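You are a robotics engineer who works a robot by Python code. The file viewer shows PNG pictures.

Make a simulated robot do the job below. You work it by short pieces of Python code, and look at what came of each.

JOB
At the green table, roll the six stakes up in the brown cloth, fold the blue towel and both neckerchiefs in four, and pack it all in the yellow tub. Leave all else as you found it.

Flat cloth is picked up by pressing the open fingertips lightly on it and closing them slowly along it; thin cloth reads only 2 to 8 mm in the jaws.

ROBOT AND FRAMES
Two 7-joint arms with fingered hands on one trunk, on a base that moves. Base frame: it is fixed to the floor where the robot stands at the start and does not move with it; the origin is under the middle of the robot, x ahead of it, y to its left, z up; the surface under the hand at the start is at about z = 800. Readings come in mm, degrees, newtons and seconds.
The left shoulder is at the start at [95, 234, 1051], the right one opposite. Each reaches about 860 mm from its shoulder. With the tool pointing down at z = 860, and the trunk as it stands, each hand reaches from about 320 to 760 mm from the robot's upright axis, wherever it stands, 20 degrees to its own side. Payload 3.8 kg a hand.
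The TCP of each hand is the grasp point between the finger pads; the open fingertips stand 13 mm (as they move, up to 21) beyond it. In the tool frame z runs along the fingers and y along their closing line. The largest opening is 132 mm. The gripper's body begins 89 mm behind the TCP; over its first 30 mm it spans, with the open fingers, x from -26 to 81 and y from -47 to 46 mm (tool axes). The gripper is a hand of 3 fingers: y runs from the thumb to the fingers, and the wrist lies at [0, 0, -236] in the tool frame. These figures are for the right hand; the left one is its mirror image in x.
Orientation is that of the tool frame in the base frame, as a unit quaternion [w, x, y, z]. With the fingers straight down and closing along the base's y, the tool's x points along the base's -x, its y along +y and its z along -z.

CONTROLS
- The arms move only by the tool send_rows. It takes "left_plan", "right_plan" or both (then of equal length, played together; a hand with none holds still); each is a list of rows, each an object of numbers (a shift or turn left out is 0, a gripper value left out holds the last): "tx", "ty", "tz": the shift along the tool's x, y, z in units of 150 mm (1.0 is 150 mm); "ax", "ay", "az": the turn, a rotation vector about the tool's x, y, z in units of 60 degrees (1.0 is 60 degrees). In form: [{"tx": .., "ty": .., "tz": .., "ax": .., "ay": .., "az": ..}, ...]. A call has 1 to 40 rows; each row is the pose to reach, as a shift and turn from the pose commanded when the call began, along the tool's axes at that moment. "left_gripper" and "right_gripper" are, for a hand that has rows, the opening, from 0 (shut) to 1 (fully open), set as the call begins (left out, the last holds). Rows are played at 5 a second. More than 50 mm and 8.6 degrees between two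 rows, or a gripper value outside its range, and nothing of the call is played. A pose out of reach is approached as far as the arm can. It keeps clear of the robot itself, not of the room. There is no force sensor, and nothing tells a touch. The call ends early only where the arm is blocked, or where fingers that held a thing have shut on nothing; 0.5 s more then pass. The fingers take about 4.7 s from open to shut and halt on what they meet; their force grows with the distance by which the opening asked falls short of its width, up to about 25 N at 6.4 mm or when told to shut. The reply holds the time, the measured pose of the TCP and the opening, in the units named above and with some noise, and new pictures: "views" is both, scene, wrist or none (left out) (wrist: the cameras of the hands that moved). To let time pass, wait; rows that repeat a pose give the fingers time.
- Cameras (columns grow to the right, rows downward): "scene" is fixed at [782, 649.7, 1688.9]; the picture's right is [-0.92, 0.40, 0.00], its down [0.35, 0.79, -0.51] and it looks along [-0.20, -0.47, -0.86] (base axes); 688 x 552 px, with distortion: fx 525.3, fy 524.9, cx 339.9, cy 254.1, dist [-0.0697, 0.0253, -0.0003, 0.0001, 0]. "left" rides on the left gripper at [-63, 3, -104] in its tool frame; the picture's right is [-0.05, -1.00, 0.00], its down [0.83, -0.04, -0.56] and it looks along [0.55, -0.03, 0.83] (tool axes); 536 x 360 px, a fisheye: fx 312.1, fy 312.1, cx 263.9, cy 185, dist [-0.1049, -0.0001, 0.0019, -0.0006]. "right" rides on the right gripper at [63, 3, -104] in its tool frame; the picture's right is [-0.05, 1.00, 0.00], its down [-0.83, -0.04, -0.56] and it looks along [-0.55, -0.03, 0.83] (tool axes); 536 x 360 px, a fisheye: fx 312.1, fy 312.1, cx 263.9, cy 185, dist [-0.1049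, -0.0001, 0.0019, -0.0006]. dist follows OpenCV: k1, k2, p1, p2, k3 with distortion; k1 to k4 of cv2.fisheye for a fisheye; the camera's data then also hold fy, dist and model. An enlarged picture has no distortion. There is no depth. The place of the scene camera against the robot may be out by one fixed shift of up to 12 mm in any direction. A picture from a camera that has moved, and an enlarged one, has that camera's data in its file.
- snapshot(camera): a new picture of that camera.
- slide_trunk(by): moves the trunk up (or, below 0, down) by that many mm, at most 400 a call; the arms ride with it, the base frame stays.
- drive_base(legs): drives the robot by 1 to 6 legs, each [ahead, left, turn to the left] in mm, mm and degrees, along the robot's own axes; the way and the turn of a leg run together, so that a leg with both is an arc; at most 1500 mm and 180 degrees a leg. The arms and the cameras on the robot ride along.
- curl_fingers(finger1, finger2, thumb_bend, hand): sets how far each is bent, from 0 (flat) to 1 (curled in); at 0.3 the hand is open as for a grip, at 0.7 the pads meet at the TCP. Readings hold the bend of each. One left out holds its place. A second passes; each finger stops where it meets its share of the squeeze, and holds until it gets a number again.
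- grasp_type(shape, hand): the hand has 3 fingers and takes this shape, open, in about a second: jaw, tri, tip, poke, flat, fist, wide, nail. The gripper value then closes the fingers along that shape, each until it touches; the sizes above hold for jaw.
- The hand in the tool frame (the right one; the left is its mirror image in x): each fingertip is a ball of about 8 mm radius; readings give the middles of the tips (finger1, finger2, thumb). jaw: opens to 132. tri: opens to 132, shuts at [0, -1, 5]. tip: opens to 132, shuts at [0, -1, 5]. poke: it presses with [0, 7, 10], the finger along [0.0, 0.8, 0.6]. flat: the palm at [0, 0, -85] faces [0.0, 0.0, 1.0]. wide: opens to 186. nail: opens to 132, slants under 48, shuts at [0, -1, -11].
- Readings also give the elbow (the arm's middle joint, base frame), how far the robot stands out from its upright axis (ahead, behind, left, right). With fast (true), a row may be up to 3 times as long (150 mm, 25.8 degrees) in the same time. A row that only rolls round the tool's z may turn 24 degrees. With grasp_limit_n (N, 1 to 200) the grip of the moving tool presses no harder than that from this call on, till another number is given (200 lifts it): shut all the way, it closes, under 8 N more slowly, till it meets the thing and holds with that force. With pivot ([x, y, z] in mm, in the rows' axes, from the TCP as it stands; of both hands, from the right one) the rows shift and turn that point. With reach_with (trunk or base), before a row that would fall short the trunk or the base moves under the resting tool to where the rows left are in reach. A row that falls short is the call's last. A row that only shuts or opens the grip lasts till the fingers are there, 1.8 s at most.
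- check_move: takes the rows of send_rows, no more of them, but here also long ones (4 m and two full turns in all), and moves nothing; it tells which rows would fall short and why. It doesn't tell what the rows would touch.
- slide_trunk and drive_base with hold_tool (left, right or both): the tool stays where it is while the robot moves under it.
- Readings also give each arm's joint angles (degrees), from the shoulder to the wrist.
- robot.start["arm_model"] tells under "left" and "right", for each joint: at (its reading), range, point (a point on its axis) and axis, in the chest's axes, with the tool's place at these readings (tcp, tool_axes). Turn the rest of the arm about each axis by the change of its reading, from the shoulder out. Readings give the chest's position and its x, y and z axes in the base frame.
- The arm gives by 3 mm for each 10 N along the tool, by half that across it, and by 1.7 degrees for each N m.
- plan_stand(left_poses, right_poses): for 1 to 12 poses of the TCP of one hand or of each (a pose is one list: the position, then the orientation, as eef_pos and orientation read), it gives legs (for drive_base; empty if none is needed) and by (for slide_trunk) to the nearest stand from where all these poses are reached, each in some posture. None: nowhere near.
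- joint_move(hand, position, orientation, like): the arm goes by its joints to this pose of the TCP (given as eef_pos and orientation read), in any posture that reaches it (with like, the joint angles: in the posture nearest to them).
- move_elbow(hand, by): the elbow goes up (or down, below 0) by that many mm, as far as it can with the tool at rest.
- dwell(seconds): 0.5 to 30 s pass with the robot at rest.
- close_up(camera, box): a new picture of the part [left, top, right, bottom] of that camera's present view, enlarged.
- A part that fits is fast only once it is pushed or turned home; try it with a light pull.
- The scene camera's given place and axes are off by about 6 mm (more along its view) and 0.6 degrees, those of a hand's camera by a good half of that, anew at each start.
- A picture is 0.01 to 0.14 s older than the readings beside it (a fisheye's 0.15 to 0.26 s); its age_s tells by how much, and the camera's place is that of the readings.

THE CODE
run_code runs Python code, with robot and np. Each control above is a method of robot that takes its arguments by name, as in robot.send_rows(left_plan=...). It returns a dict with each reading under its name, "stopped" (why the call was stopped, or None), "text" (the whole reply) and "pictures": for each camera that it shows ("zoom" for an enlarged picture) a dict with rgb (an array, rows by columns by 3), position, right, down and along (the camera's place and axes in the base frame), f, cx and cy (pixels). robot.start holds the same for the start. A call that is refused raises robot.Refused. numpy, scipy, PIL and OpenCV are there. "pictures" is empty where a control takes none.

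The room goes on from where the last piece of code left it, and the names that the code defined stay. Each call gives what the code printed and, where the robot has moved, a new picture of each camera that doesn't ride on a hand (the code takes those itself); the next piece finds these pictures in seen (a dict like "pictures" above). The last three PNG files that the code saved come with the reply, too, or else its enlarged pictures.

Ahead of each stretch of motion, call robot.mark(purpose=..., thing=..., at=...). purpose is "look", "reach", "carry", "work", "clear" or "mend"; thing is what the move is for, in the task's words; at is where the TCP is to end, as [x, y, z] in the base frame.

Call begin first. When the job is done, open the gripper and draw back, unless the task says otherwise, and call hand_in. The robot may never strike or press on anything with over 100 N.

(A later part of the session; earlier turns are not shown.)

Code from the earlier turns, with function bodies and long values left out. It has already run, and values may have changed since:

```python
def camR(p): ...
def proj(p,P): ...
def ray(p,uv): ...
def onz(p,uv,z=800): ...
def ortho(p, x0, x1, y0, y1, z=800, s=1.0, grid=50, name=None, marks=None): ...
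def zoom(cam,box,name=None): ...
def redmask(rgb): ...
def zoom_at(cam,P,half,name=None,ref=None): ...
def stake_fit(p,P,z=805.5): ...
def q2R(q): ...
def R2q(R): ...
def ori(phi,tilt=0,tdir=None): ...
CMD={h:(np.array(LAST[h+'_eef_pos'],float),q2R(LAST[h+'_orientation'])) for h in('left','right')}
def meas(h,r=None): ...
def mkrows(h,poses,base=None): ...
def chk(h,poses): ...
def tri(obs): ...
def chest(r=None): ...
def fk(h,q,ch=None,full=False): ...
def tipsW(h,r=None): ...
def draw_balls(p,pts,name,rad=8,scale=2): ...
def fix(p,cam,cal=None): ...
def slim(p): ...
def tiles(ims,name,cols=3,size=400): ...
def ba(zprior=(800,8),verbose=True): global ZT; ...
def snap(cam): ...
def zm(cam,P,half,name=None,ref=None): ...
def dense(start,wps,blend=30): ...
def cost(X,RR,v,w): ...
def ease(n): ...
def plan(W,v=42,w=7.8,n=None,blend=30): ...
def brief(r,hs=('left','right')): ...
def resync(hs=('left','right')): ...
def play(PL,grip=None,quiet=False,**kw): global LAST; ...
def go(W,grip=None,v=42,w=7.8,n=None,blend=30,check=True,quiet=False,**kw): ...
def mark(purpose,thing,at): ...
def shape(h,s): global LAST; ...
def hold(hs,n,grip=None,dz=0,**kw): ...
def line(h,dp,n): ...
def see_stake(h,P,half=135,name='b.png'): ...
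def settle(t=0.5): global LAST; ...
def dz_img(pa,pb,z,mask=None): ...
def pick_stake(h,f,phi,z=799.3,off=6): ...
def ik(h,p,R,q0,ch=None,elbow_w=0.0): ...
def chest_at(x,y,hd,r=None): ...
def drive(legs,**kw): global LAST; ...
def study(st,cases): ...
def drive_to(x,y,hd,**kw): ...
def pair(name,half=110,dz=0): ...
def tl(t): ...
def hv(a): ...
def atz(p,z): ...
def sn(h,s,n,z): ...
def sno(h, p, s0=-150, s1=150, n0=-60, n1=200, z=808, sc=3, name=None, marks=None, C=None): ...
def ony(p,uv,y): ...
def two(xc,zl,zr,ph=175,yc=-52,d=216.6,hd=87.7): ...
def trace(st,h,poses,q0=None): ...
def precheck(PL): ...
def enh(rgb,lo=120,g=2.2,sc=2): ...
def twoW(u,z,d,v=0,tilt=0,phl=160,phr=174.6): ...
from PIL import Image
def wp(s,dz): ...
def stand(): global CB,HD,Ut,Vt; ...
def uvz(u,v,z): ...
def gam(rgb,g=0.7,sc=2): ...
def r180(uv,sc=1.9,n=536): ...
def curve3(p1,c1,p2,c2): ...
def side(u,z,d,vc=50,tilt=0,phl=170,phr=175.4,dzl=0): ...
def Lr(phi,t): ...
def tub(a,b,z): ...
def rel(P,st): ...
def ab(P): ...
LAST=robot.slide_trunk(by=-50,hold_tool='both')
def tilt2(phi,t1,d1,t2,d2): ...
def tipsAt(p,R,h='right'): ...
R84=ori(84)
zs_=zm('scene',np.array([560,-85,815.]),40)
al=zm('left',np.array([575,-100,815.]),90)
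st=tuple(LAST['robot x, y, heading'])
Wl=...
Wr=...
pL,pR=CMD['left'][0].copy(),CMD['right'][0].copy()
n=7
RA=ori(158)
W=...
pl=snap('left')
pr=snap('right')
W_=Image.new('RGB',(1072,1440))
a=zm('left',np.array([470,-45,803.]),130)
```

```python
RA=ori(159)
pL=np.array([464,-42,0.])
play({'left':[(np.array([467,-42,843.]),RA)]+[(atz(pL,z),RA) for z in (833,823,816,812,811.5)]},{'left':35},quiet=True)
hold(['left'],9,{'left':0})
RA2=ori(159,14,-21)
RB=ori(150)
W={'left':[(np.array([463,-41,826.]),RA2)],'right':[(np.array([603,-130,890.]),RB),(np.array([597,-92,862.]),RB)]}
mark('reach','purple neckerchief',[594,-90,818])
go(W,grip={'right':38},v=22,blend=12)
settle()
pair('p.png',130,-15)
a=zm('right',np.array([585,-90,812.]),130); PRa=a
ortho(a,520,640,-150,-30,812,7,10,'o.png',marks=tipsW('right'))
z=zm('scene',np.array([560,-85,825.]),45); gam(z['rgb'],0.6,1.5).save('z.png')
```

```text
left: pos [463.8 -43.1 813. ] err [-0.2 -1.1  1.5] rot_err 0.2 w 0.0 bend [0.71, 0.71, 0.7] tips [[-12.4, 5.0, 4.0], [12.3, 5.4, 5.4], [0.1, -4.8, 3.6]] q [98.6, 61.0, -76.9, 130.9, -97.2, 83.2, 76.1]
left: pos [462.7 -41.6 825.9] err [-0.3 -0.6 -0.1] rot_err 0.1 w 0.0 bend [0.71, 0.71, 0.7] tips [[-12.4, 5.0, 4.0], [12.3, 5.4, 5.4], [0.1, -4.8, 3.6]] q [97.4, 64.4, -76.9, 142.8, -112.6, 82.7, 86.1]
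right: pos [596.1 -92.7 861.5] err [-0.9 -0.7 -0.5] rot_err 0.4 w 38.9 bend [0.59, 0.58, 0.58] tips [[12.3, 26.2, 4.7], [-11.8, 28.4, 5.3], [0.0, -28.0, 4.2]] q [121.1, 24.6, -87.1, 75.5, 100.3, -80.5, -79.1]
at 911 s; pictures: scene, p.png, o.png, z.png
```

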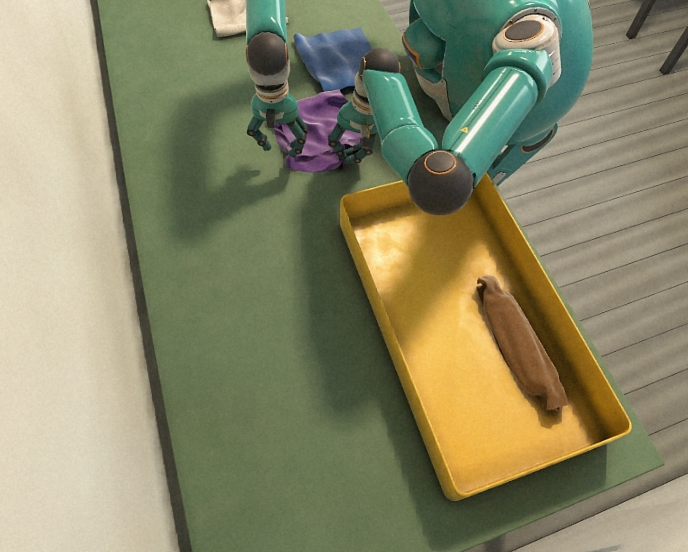

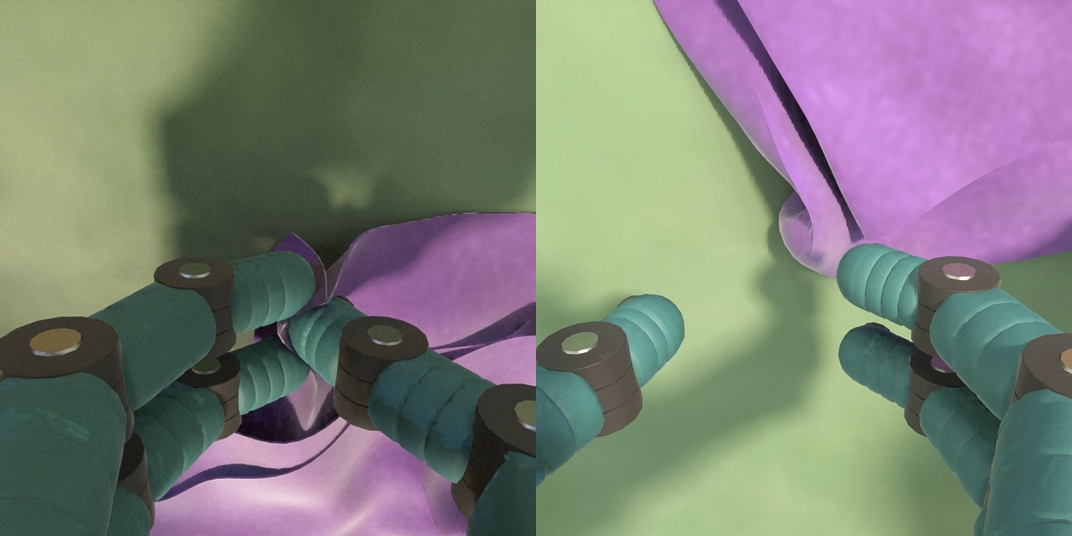

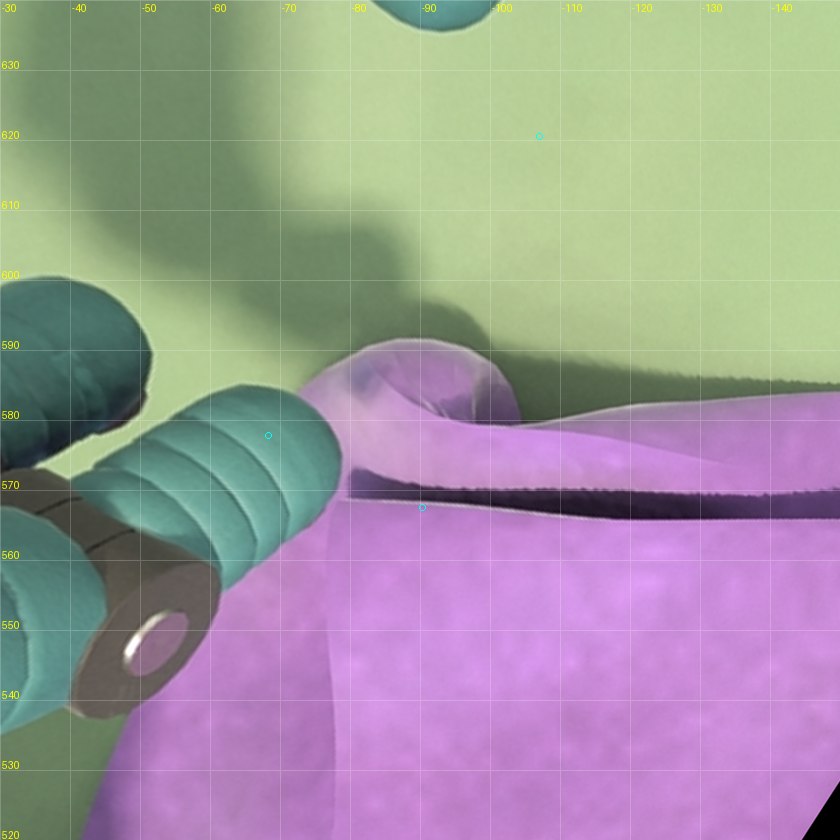

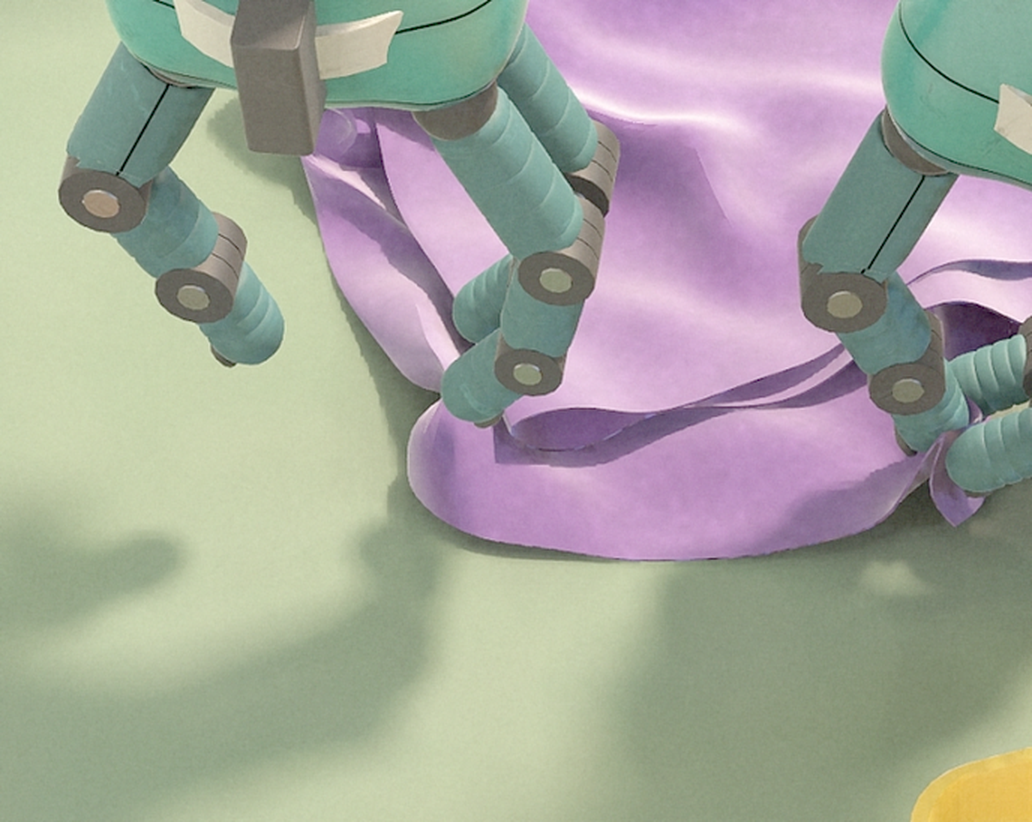

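```python
RC=ori(176)
mark('reach','purple neckerchief',[560,-108,824])
go({'right':[(np.array([575,-104,860.]),ori(166)),(np.array([557,-108,848.]),RC),(np.array([556,-108,824.]),RC)]},grip={'right':30},v=18,blend=10)
print(tipsW('right').round(1))
hold(['right'],8,{'right':0})
mark('work','purple neckerchief',[550,-170,860])
go({'right':[(np.array([555,-114,850.]),RC),(np.array([552,-165,868.]),RC)]},v=16,blend=10)
settle()
a=zm('right',np.array([560,-110,825.]),170); gam(a['rgb'],0.7,1.7).save('a.png'); PRa=a
z=zm('scene',np.array([560,-100,825.]),50); gam(z['rgb'],0.6,1.5).save('z.png'); PSz=z
```

```text
right: pos [ 555.8 -108.7  824.1] err [-0.2 -0.7  0.1] rot_err 0.3 w 30.4 bend [0.61, 0.61, 0.61] tips [[12.0, 23.5, 4.3], [-12.7, 21.3, 5.2], [-0.1, -24.3, 4.0]] q [117.2, 28.7, -88.3, 88.6, 95.1, -76.9, -96.3]
[[ 531.5 -118.9  819.8]
 [ 535.5  -94.4  818.9]
 [ 580.  -110.4  820.1]]
right: pos [ 555.1 -108.5  824.5] err [-0.9 -0.5  0.5] rot_err 0.1 w 0.0 bend [0.7, 0.7, 0.7] tips [[12.0, 5.8, 5.7], [-12.1, 6.0, 7.3], [-0.3, -10.9, 5.3]] q [117.2, 28.7, -88.2, 88.6, 95.2, -77.0, -96.7]
right: pos [ 548.1 -161.7  867.1] err [-3.9  3.3 -0.9] rot_err 0.9 w 0.0 bend [0.71, 0.68, 0.7] tips [[12.0, 5.8, 5.7], [-12.3, 9.8, 7.0], [-0.4, -10.3, 4.6]] q [119.0, 39.8, -86.2, 98.3, 98.3, -79.1, -98.3]
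at 918 s; pictures: scene, a.png, z.png
```

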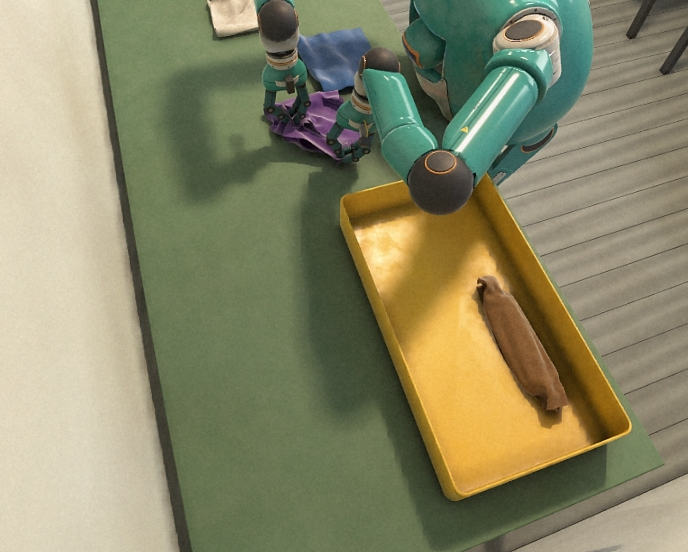

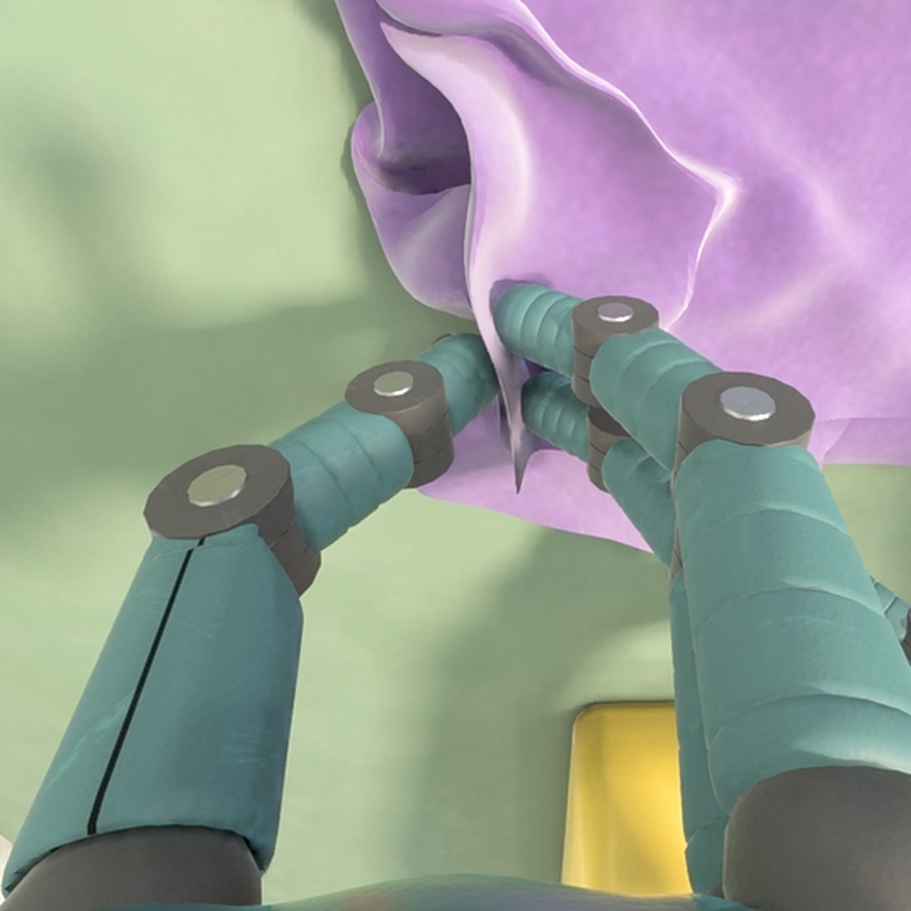

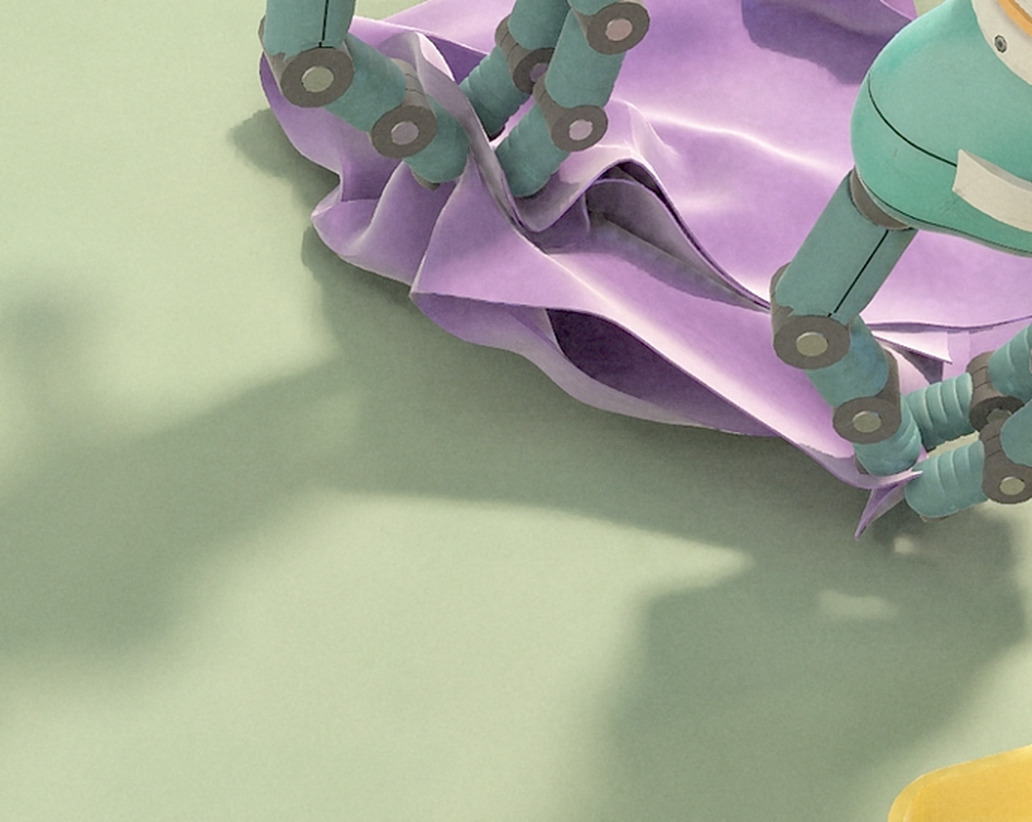

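```python
z=zm('scene',np.array([548,-155,855.]),28); gam(z['rgb'],0.6,1.5).save('z.png')
a=zm('right',np.array([548,-160,858.]),70); gam(a['rgb'],0.8,1.7).save('a.png')
pl=snap('left'); gam(pl['rgb'],0.6,2).save('l.png')
```

```text
at 918 s; pictures: z.png, a.png, l.png
```

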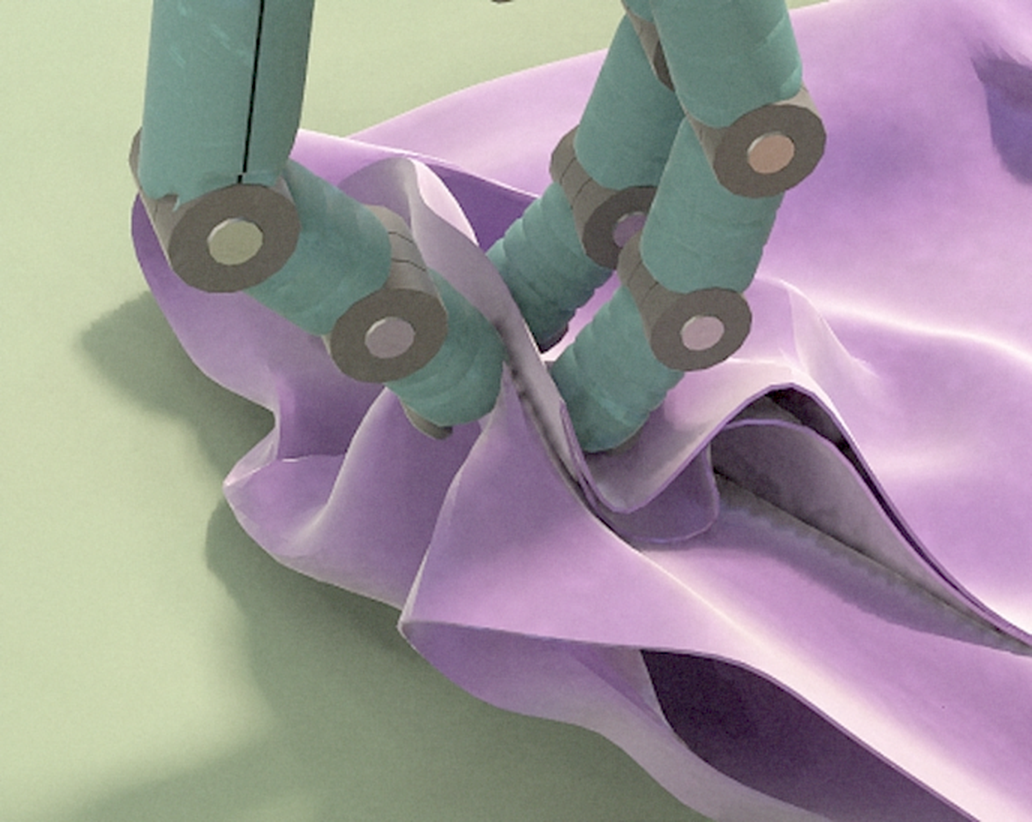

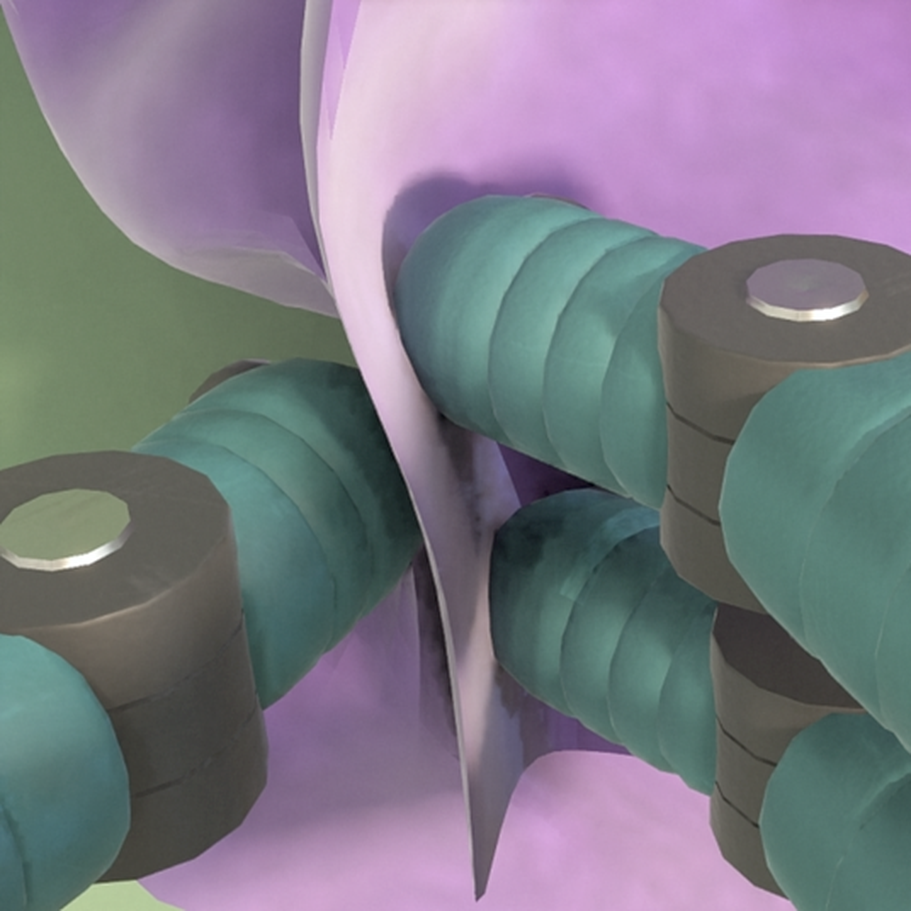

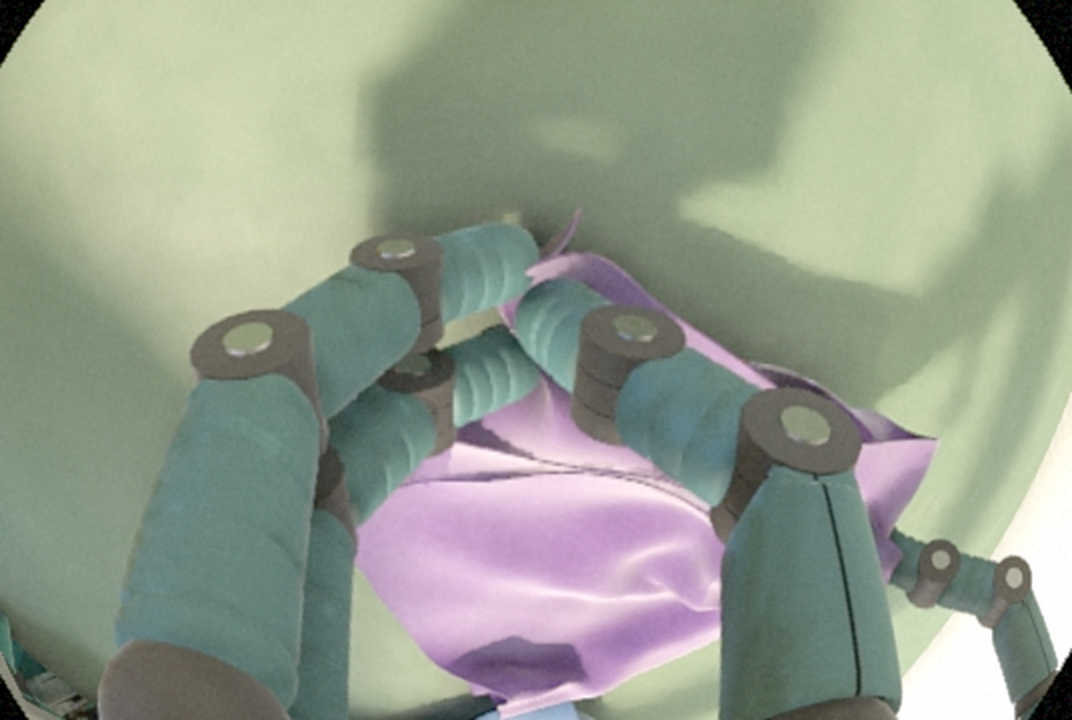

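```python
mark('reach','purple neckerchief',[570,-105,820])
p=CMD['right'][0].copy(); n=6
play({'right':[(p+np.array([-1,-4,2.])*(i+1)/n,RC) for i in range(n)]},{'right':38},quiet=True)
go({'right':[(p+[0,-2,22],RC),(np.array([578,-125,890.]),ori(165))]},v=16,blend=8)
settle()
a=zm('right',np.array([560,-115,825.]),150); gam(a['rgb'],0.7,1.7).save('a.png'); PRa=a
z=zm('scene',np.array([560,-110,825.]),40); gam(z['rgb'],0.6,1.5).save('z.png'); PSz=z
pl=snap('left'); gam(pl['rgb'],0.6,2).save('l.png')
```

```text
right: pos [ 577.8 -126.2  889.6] err [-0.2 -1.2 -0.4] rot_err 0.3 w 38.2 bend [0.59, 0.58, 0.58] tips [[11.8, 26.6, 4.2], [-12.5, 27.5, 5.1], [0.0, -28.6, 4.4]] q [121.5, 32.4, -84.5, 85.8, 100.7, -82.8, -91.4]
at 923 s; pictures: scene, a.png, z.png, l.png
```

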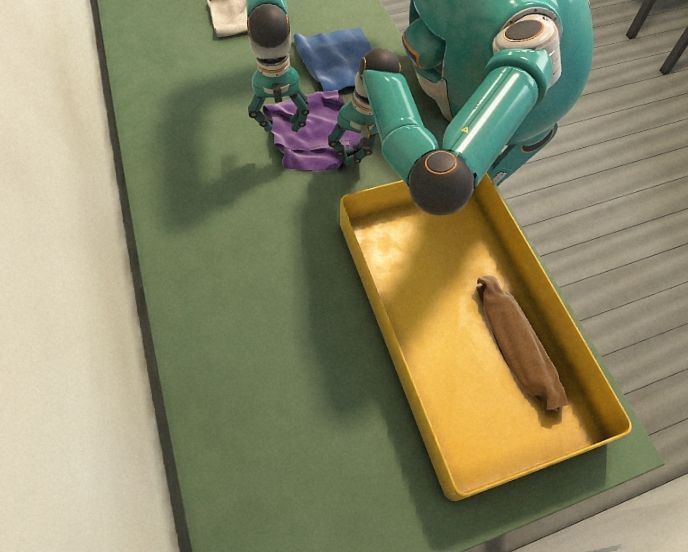

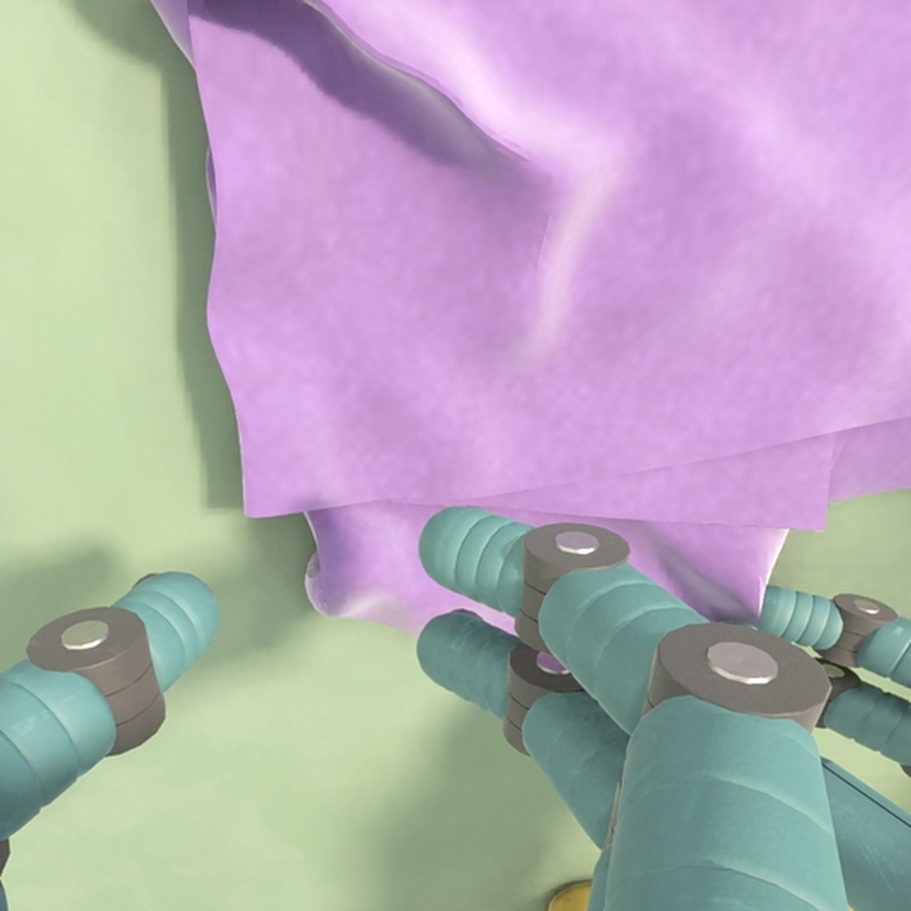

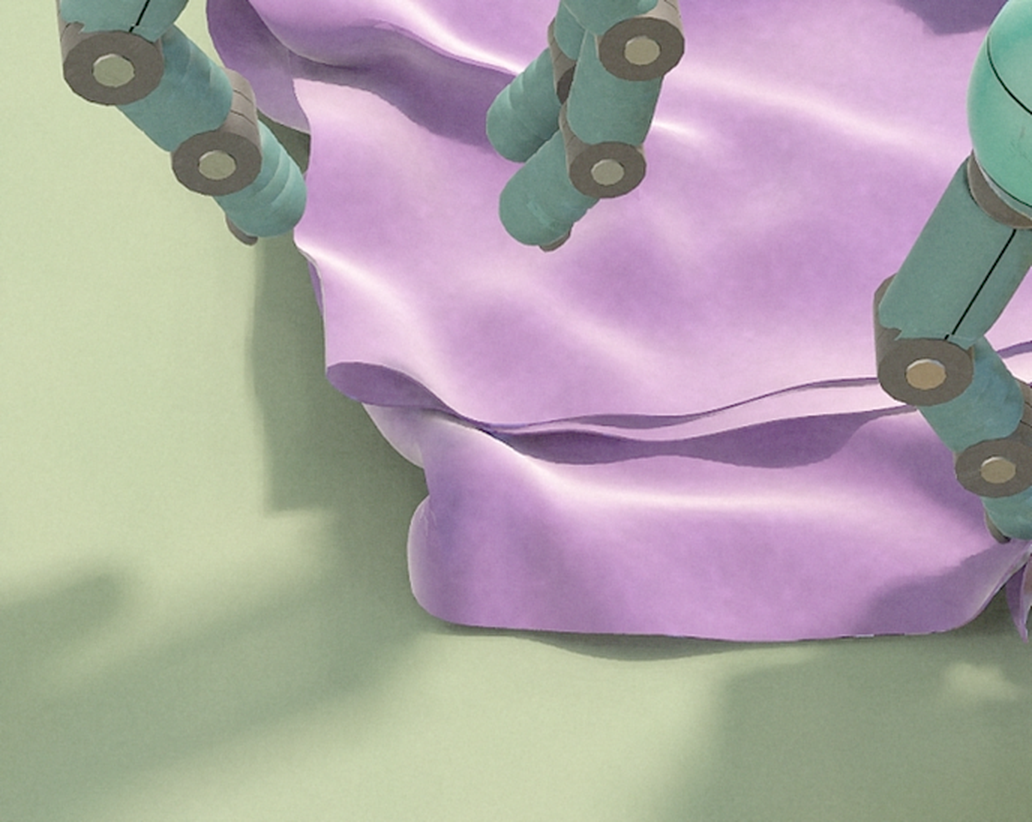

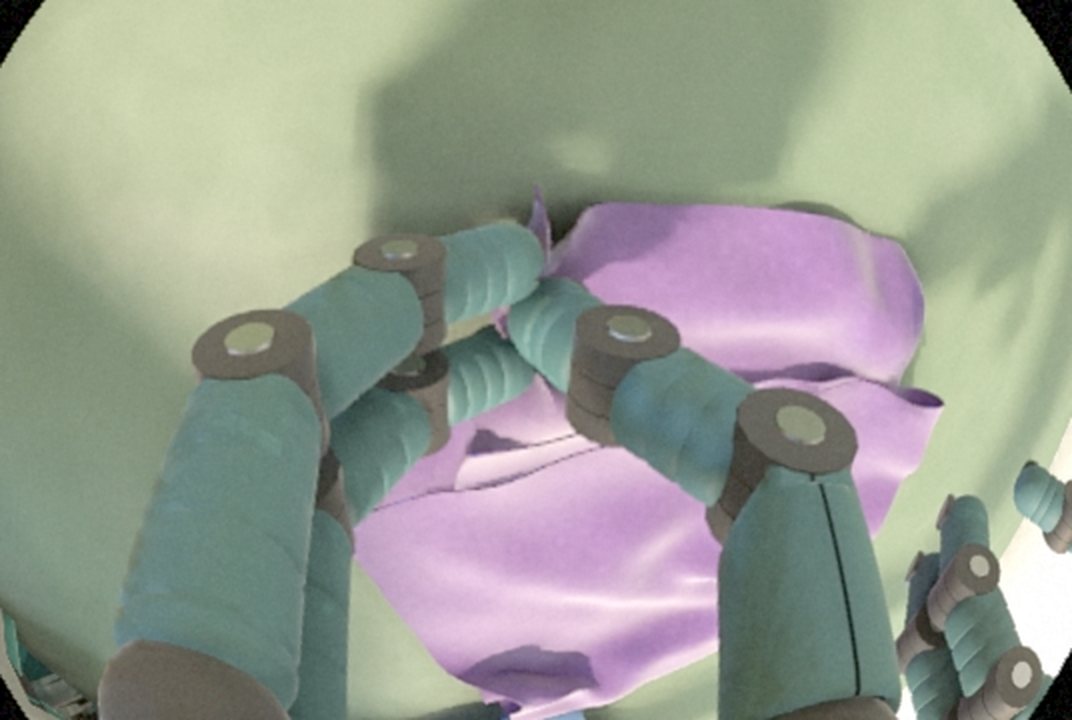

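```python
print(tri([(PSz,[np.array([327,375])/1.5]),(PRa,[np.array([246,517])/1.7])]))
print(tri([(PSz,[np.array([412,590])/1.5]),(PRa,[np.array([312,595])/1.7])]))
print(tri([(pl,[np.array([942,402])/2]),(PRa,[np.array([246,517])/1.7])]))
print(tri([(pl,[np.array([895,245])/2]),(PRa,[np.array([325,612])/1.7])]))
print(onz(pl,[np.array([620,203])/2,np.array([770,207])/2,np.array([860,228])/2],803))
print(onz(PRa,[np.array([330,612])/1.7,np.array([410,632])/1.7],806))
print(onz(PRa,[np.array([330,508])/1.7,np.array([420,503])/1.7,np.array([600,517])/1.7],822))
print(onz(PSz,[np.array([470,625])/1.5,np.array([640,635])/1.5,np.array([780,642])/1.5],804))
print(onz(PSz,[np.array([500,430])/1.5,np.array([640,440])/1.5],822))
ortho(PRa,500,640,-150,-10,815,6,10,'o.png',marks=tipsW('right'))
```

```text
(array([ 598.1, -129. ,  835.1]), [1.5293511685949823, 1.5293511685952037])
(array([596.5, -87.8, 808.7]), [1.0072196769133699, 1.0072196769135278])
(array([ 596.7, -130.5,  830.6]), [4.535223381535107, 4.535223381534978])
(array([592.9, -79.5, 800.8]), [4.965511179418214, 4.9655111794181375])
[[494.2 -34.  803. ]
 [534.3 -49.1 803. ]
 [567.6 -66.4 803. ]]
[[594.5 -78.6 806. ]
 [571.1 -62.7 806. ]]
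[[ 580.2 -120.1  822. ]
 [ 556.  -114.   822. ]
 [ 508.9  -94.7  822. ]]
[[586.6 -77.2 804. ]
 [554.4 -59.9 804. ]
 [527.7 -46.  804. ]]
[[ 565.3 -110.3  822. ]
 [ 538.9  -95.5  822. ]]
at 923 s; pictures: o.png
```

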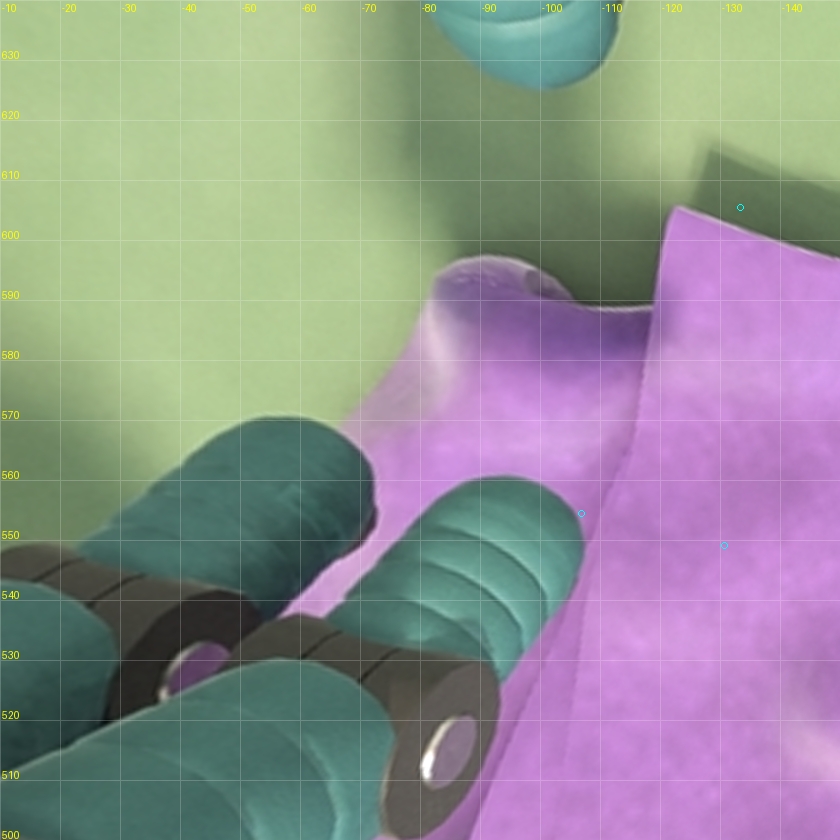

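```python
RD=ori(160)
mark('reach','purple neckerchief',[583,-89,816])
go({'right':[(np.array([584,-90,858.]),RD),(np.array([584,-89,815.5]),RD)]},v=20,blend=15)
print(tipsW('right').round(1))
hold(['right'],9,{'right':0})
settle()
a=zm('right',np.array([580,-90,815.]),110); gam(a['rgb'],0.7,1.7).save('a.png'); PRa=a
z=zm('scene',np.array([570,-100,825.]),35); gam(z['rgb'],0.6,1.5).save('z.png'); PSz=z
```

```text
right: pos [583.7 -89.8 817.5] err [-0.3 -0.8  2. ] rot_err 0.2 w 38.5 bend [0.59, 0.59, 0.58] tips [[11.8, 26.6, 4.2], [-12.5, 27.5, 5.1], [0.0, -28.6, 4.4]] q [117.0, 23.3, -88.7, 77.5, 96.3, -77.0, -86.3]
[[554.7 -91.7 813.3]
 [562.2 -68.6 812.3]
 [610.5 -99.7 813.1]]
right: pos [581.5 -87.6 817.8] err [-2.5  1.4  2.3] rot_err 0.5 w 2.2 bend [0.68, 0.67, 0.7] tips [[11.9, 11.9, 4.1], [-11.4, 13.9, 5.1], [0.1, -1.5, 2.4]] q [116.9, 23.3, -88.5, 77.7, 96.5, -76.9, -86.4]
at 929 s; pictures: scene, a.png, z.png
```

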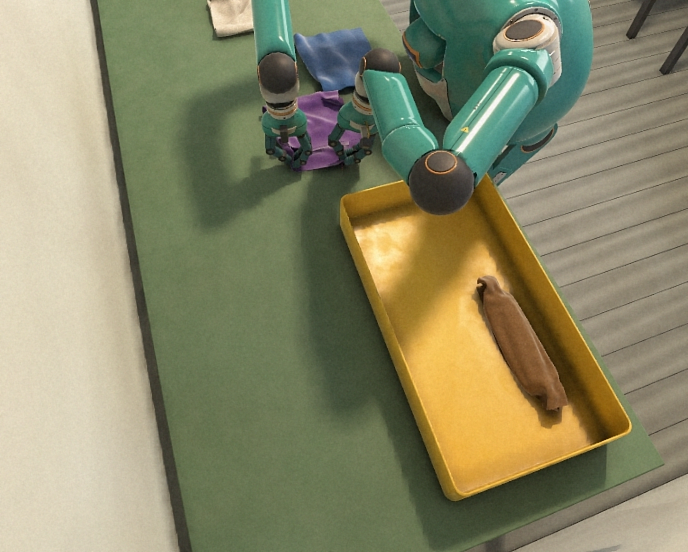

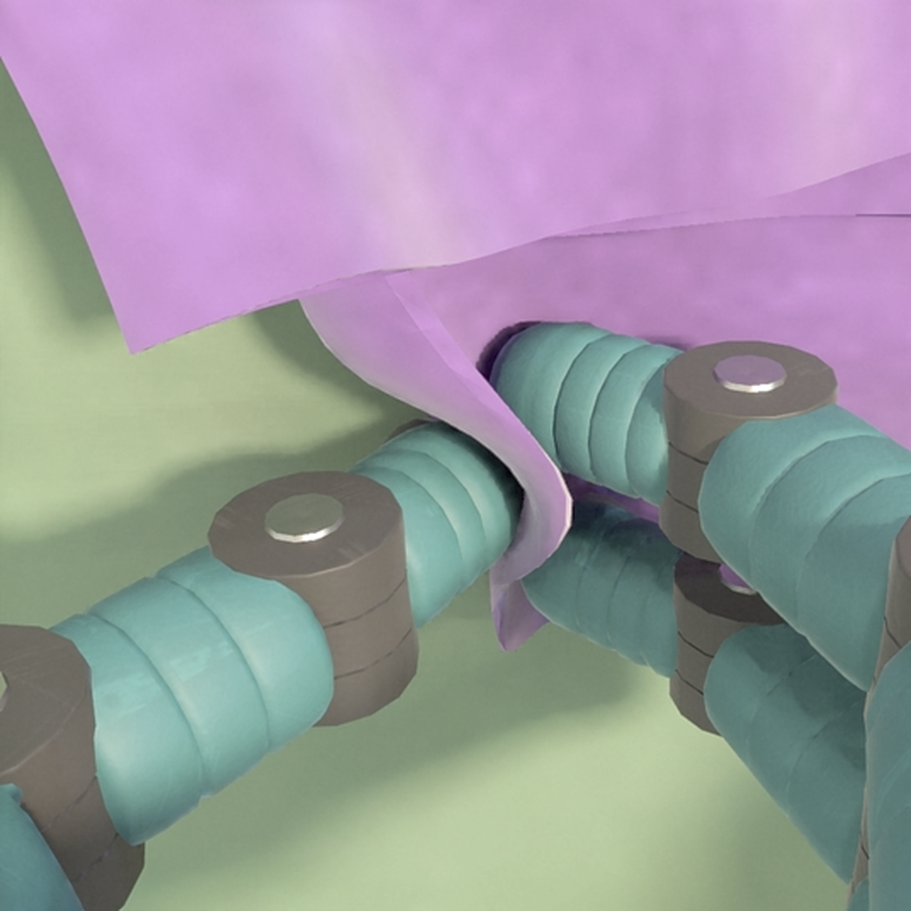

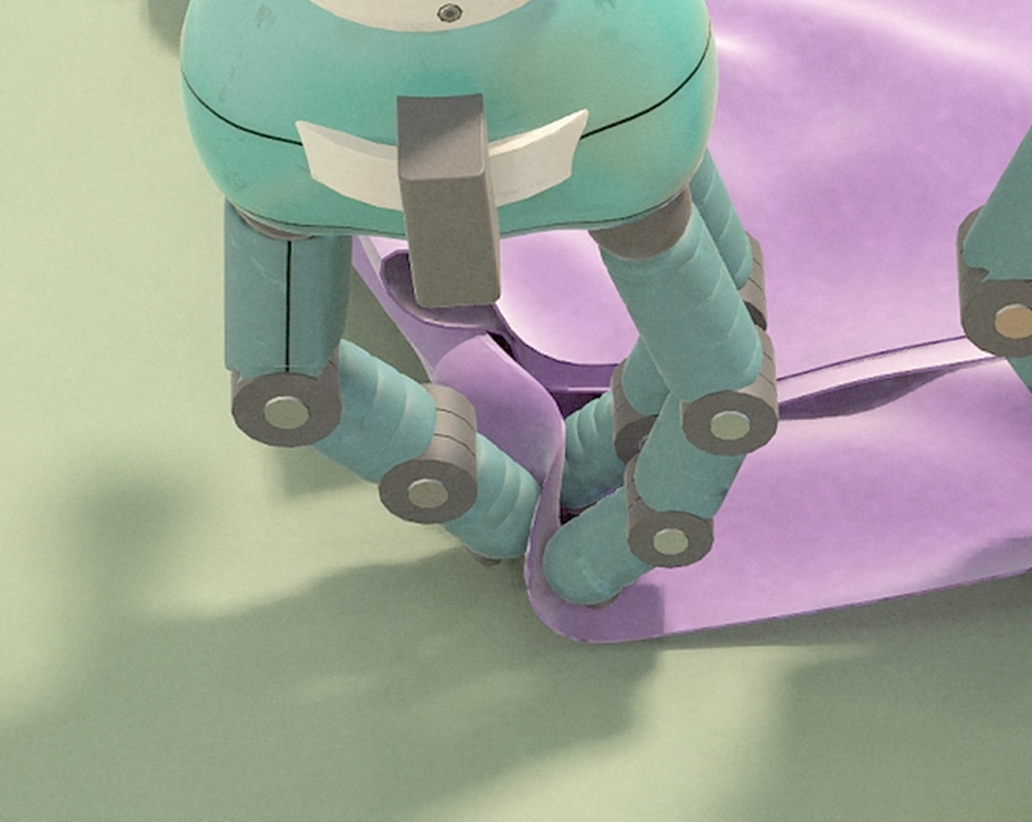

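```python
mark('work','purple neckerchief',[585,-190,1190])
go({'right':[(np.array([580,-87,830.]),RD)]},v=14,quiet=True)
LAST=robot.slide_trunk(by=50); resync(['left','right']); brief(LAST)
st=tuple(LAST['robot x, y, heading'])
Wl=[((466,-90,985),ori(162,14,-18)),((468,-150,1100),ori(165,14,-15)),((468,-168,1190),ori(168,14,-12))]
Wr=[((583,-127,987),ori(162)),((586,-181,1102),ori(165)),((587,-194,1192),ori(168))]
W={'left':[(np.array(p,float),R) for p,R in Wl],'right':[(np.array(p,float),R) for p,R in Wr]}
for h in W:
    for row in trace(st,h,W[h]): print(h,row)
ok=precheck(plan(W,30,7,None,25)); print(ok)
if ok:
    go(W,v=30,blend=25)
    settle(1.2)
    z=zm('scene',np.array([520,-180,990.]),130); gam(z['rgb'],0.7,1.5).save('z.png')
    pl=snap('left'); pr=snap('right')
    W_=Image.new('RGB',(1072,1440)); W_.paste(gam(pl['rgb'],0.7,2),(0,0)); W_.paste(gam(pr['rgb'],0.7,2),(0,720)); W_.save('b.png')
```

```text
left: pos [463.7 -41.5 875.1] err [0. 0. 0.] rot_err 0.0 w 0.0 bend [0.71, 0.71, 0.7] tips [[-12.4, 4.8, 5.1], [11.7, 4.7, 4.2], [0.3, -5.2, 4.2]] q [69.5, 54.7, -55.3, 137.3, -117.2, 96.9, 73.9]
right: pos [579.9 -87.3 879. ] err [0. 0. 0.] rot_err 0.0 w 1.3 bend [0.68, 0.68, 0.7] tips [[11.9, 10.5, 3.7], [-12.4, 11.7, 5.1], [0.1, -1.5, 2.4]] q [94.7, 15.7, -63.8, 71.7, 75.4, -94.9, -91.9]
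left (0, [87, 46, -49, 132, -99, 108, 85], [467, 205, 1118])
left (0, [107, 38, -46, 116, -87, 113, 90], [483, 129, 1208])
left (0, [122, 38, -49, 103, -77, 113, 88], [462, 110, 1292])
right (0, [102, 24, -57, 77, 83, -105, -94], [449, -385, 1152])
right (0, [111, 32, -53, 75, 93, -113, -101], [441, -415, 1221])
right (0, [127, 35, -64, 64, 106, -113, -111], [416, -406, 1305])
True
left: pos [ 467.7 -167.7 1190.4] err [-0.3  0.3  0.4] rot_err 0.1 w 0.0 bend [0.71, 0.71, 0.7] tips [[-12.4, 4.8, 5.1], [11.7, 4.7, 4.2], [0.3, -5.2, 4.2]] q [133.7, 45.4, -65.6, 102.8, -68.6, 99.8, 83.8]
right: pos [ 587.4 -194.1 1193. ] err [ 0.4 -0.1  1. ] rot_err 0.6 w 1.1 bend [0.68, 0.68, 0.7] tips [[11.9, 10.5, 3.7], [-12.4, 11.7, 5.1], [0.6, -0.8, 2.3]] q [132.7, 37.0, -76.9, 62.6, 115.1, -107.2, -113.8]
at 936 s; pictures: scene, z.png, b.png
```

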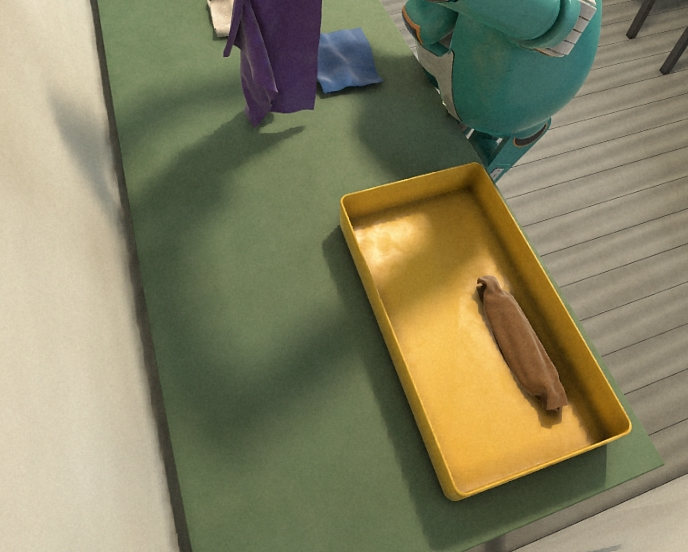

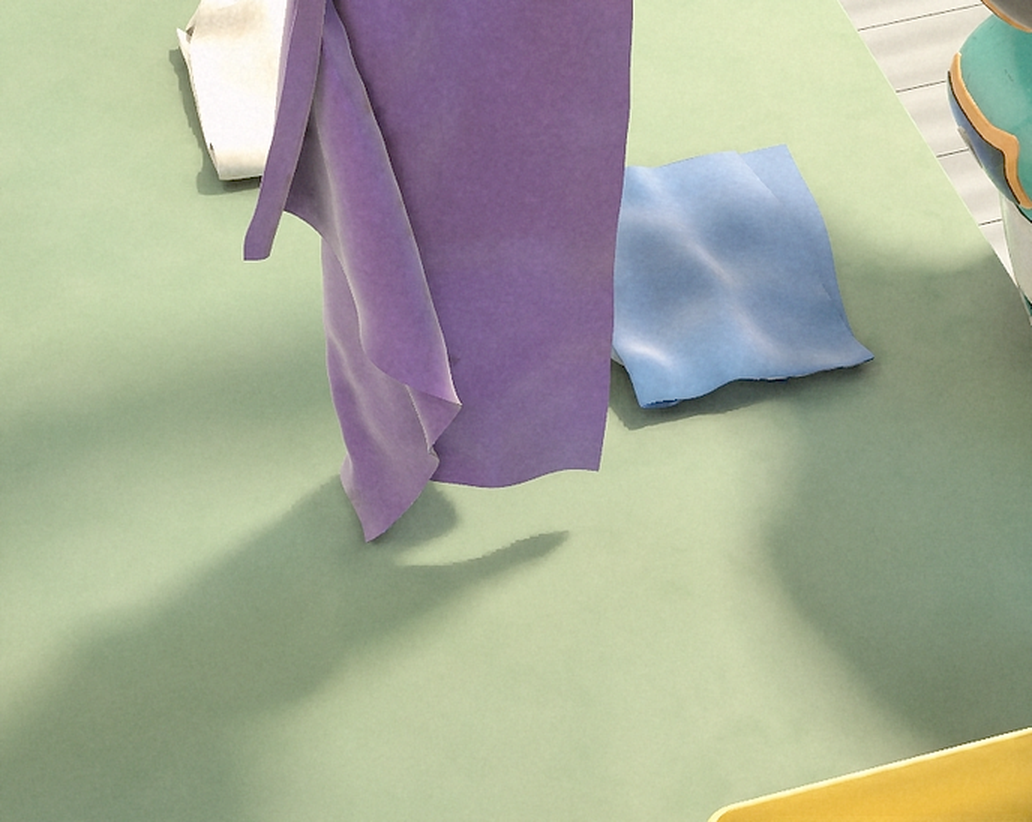

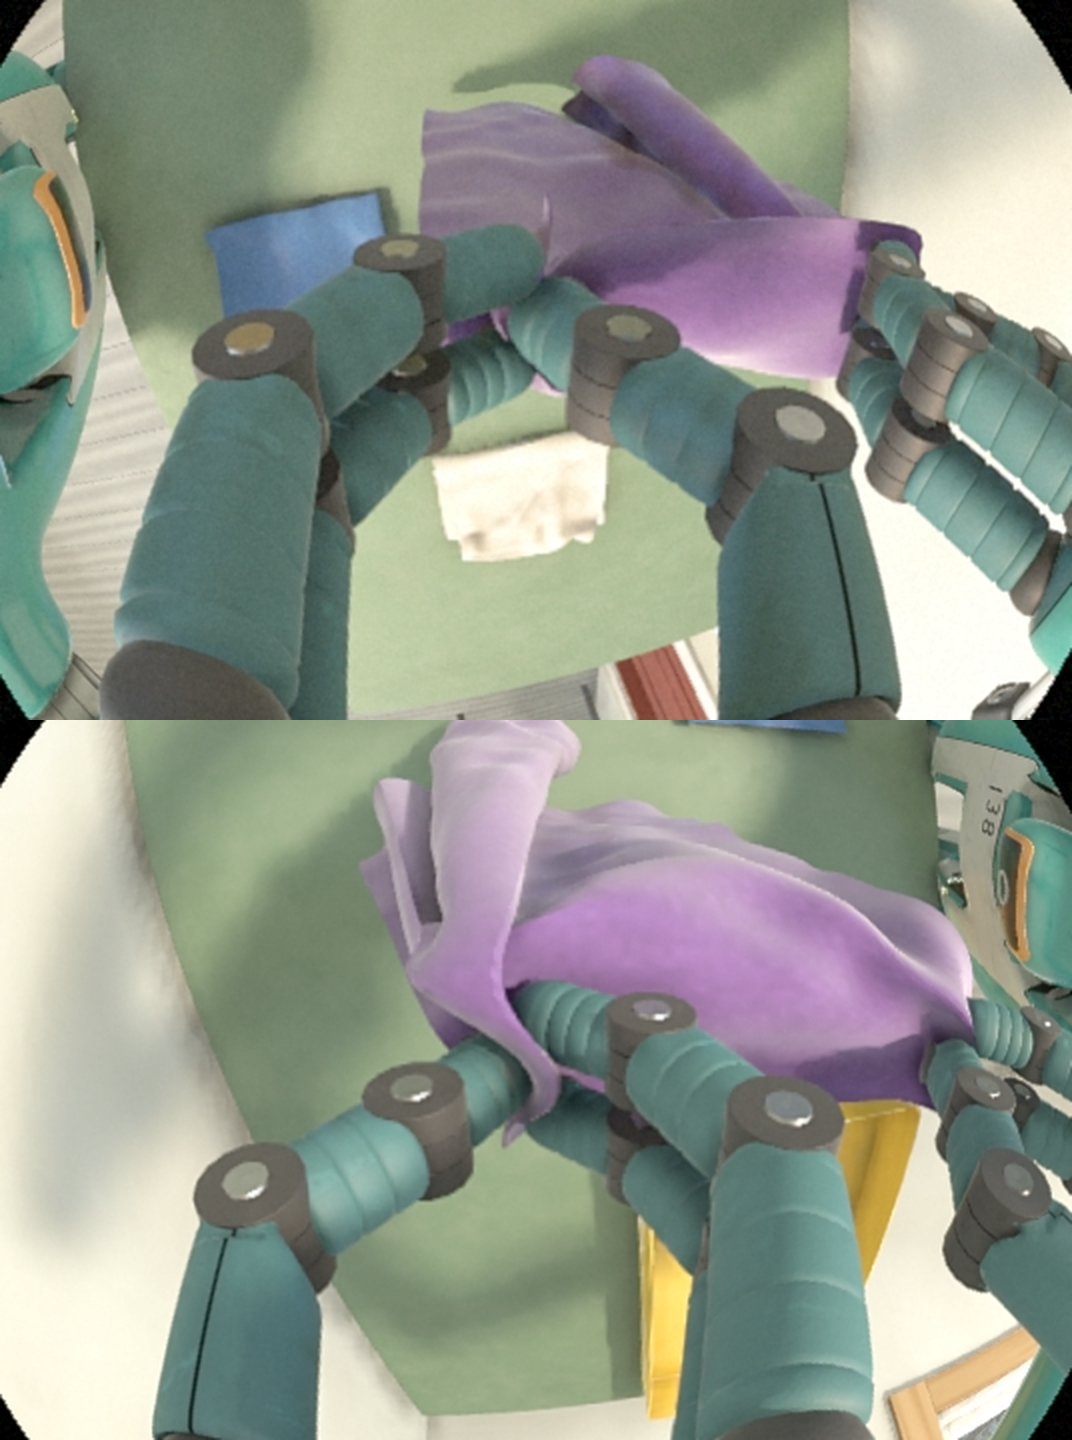

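```python
print(tri([(z,[np.array([598,470])/1.5]),(pl,[np.array([427,111])/2])]))
st=tuple(LAST['robot x, y, heading'])
Wl=[((482,-205,1160),ori(168,14,-12)),((484,-140,1125),ori(168,14,-12)),((484,-70,1075),ori(168,14,-12)),((482,20,1000),ori(168,12,-12))]
Wr=[((601,-231,1162),ori(168)),((603,-166,1127),ori(168)),((603,-96,1077),ori(168)),((601,-6,1002),ori(168))]
W={'left':[(np.array(p,float),R) for p,R in Wl],'right':[(np.array(p,float),R) for p,R in Wr]}
for h in W:
    for row in trace(st,h,W[h]): print(h,row)
print(precheck(plan(W,28,7,None,22)))
```

```text
(array([ 480. , -187. ,  840.4]), [1.5413425483969063, 1.5413425483969212])
left (0, [132, 39, -69, 99, -73, 97, 84], [442, 100, 1334])
left (0, [126, 50, -68, 113, -74, 94, 85], [444, 168, 1313])
left (0, [119, 63, -69, 126, -78, 90, 83], [429, 240, 1284])
left (0, [107, 80, -74, 136, -86, 82, 74], [380, 324, 1247])
right (0, [129, 42, -78, 68, 113, -104, -116], [404, -440, 1315])
right (0, [128, 33, -79, 65, 112, -100, -112], [419, -393, 1301])
right (0, [126, 22, -80, 59, 110, -95, -109], [428, -336, 1276])
right (0, [124, 3, -83, 40, 107, -91, -111], [416, -241, 1226])
True
at 936 s; pictures: scene
```

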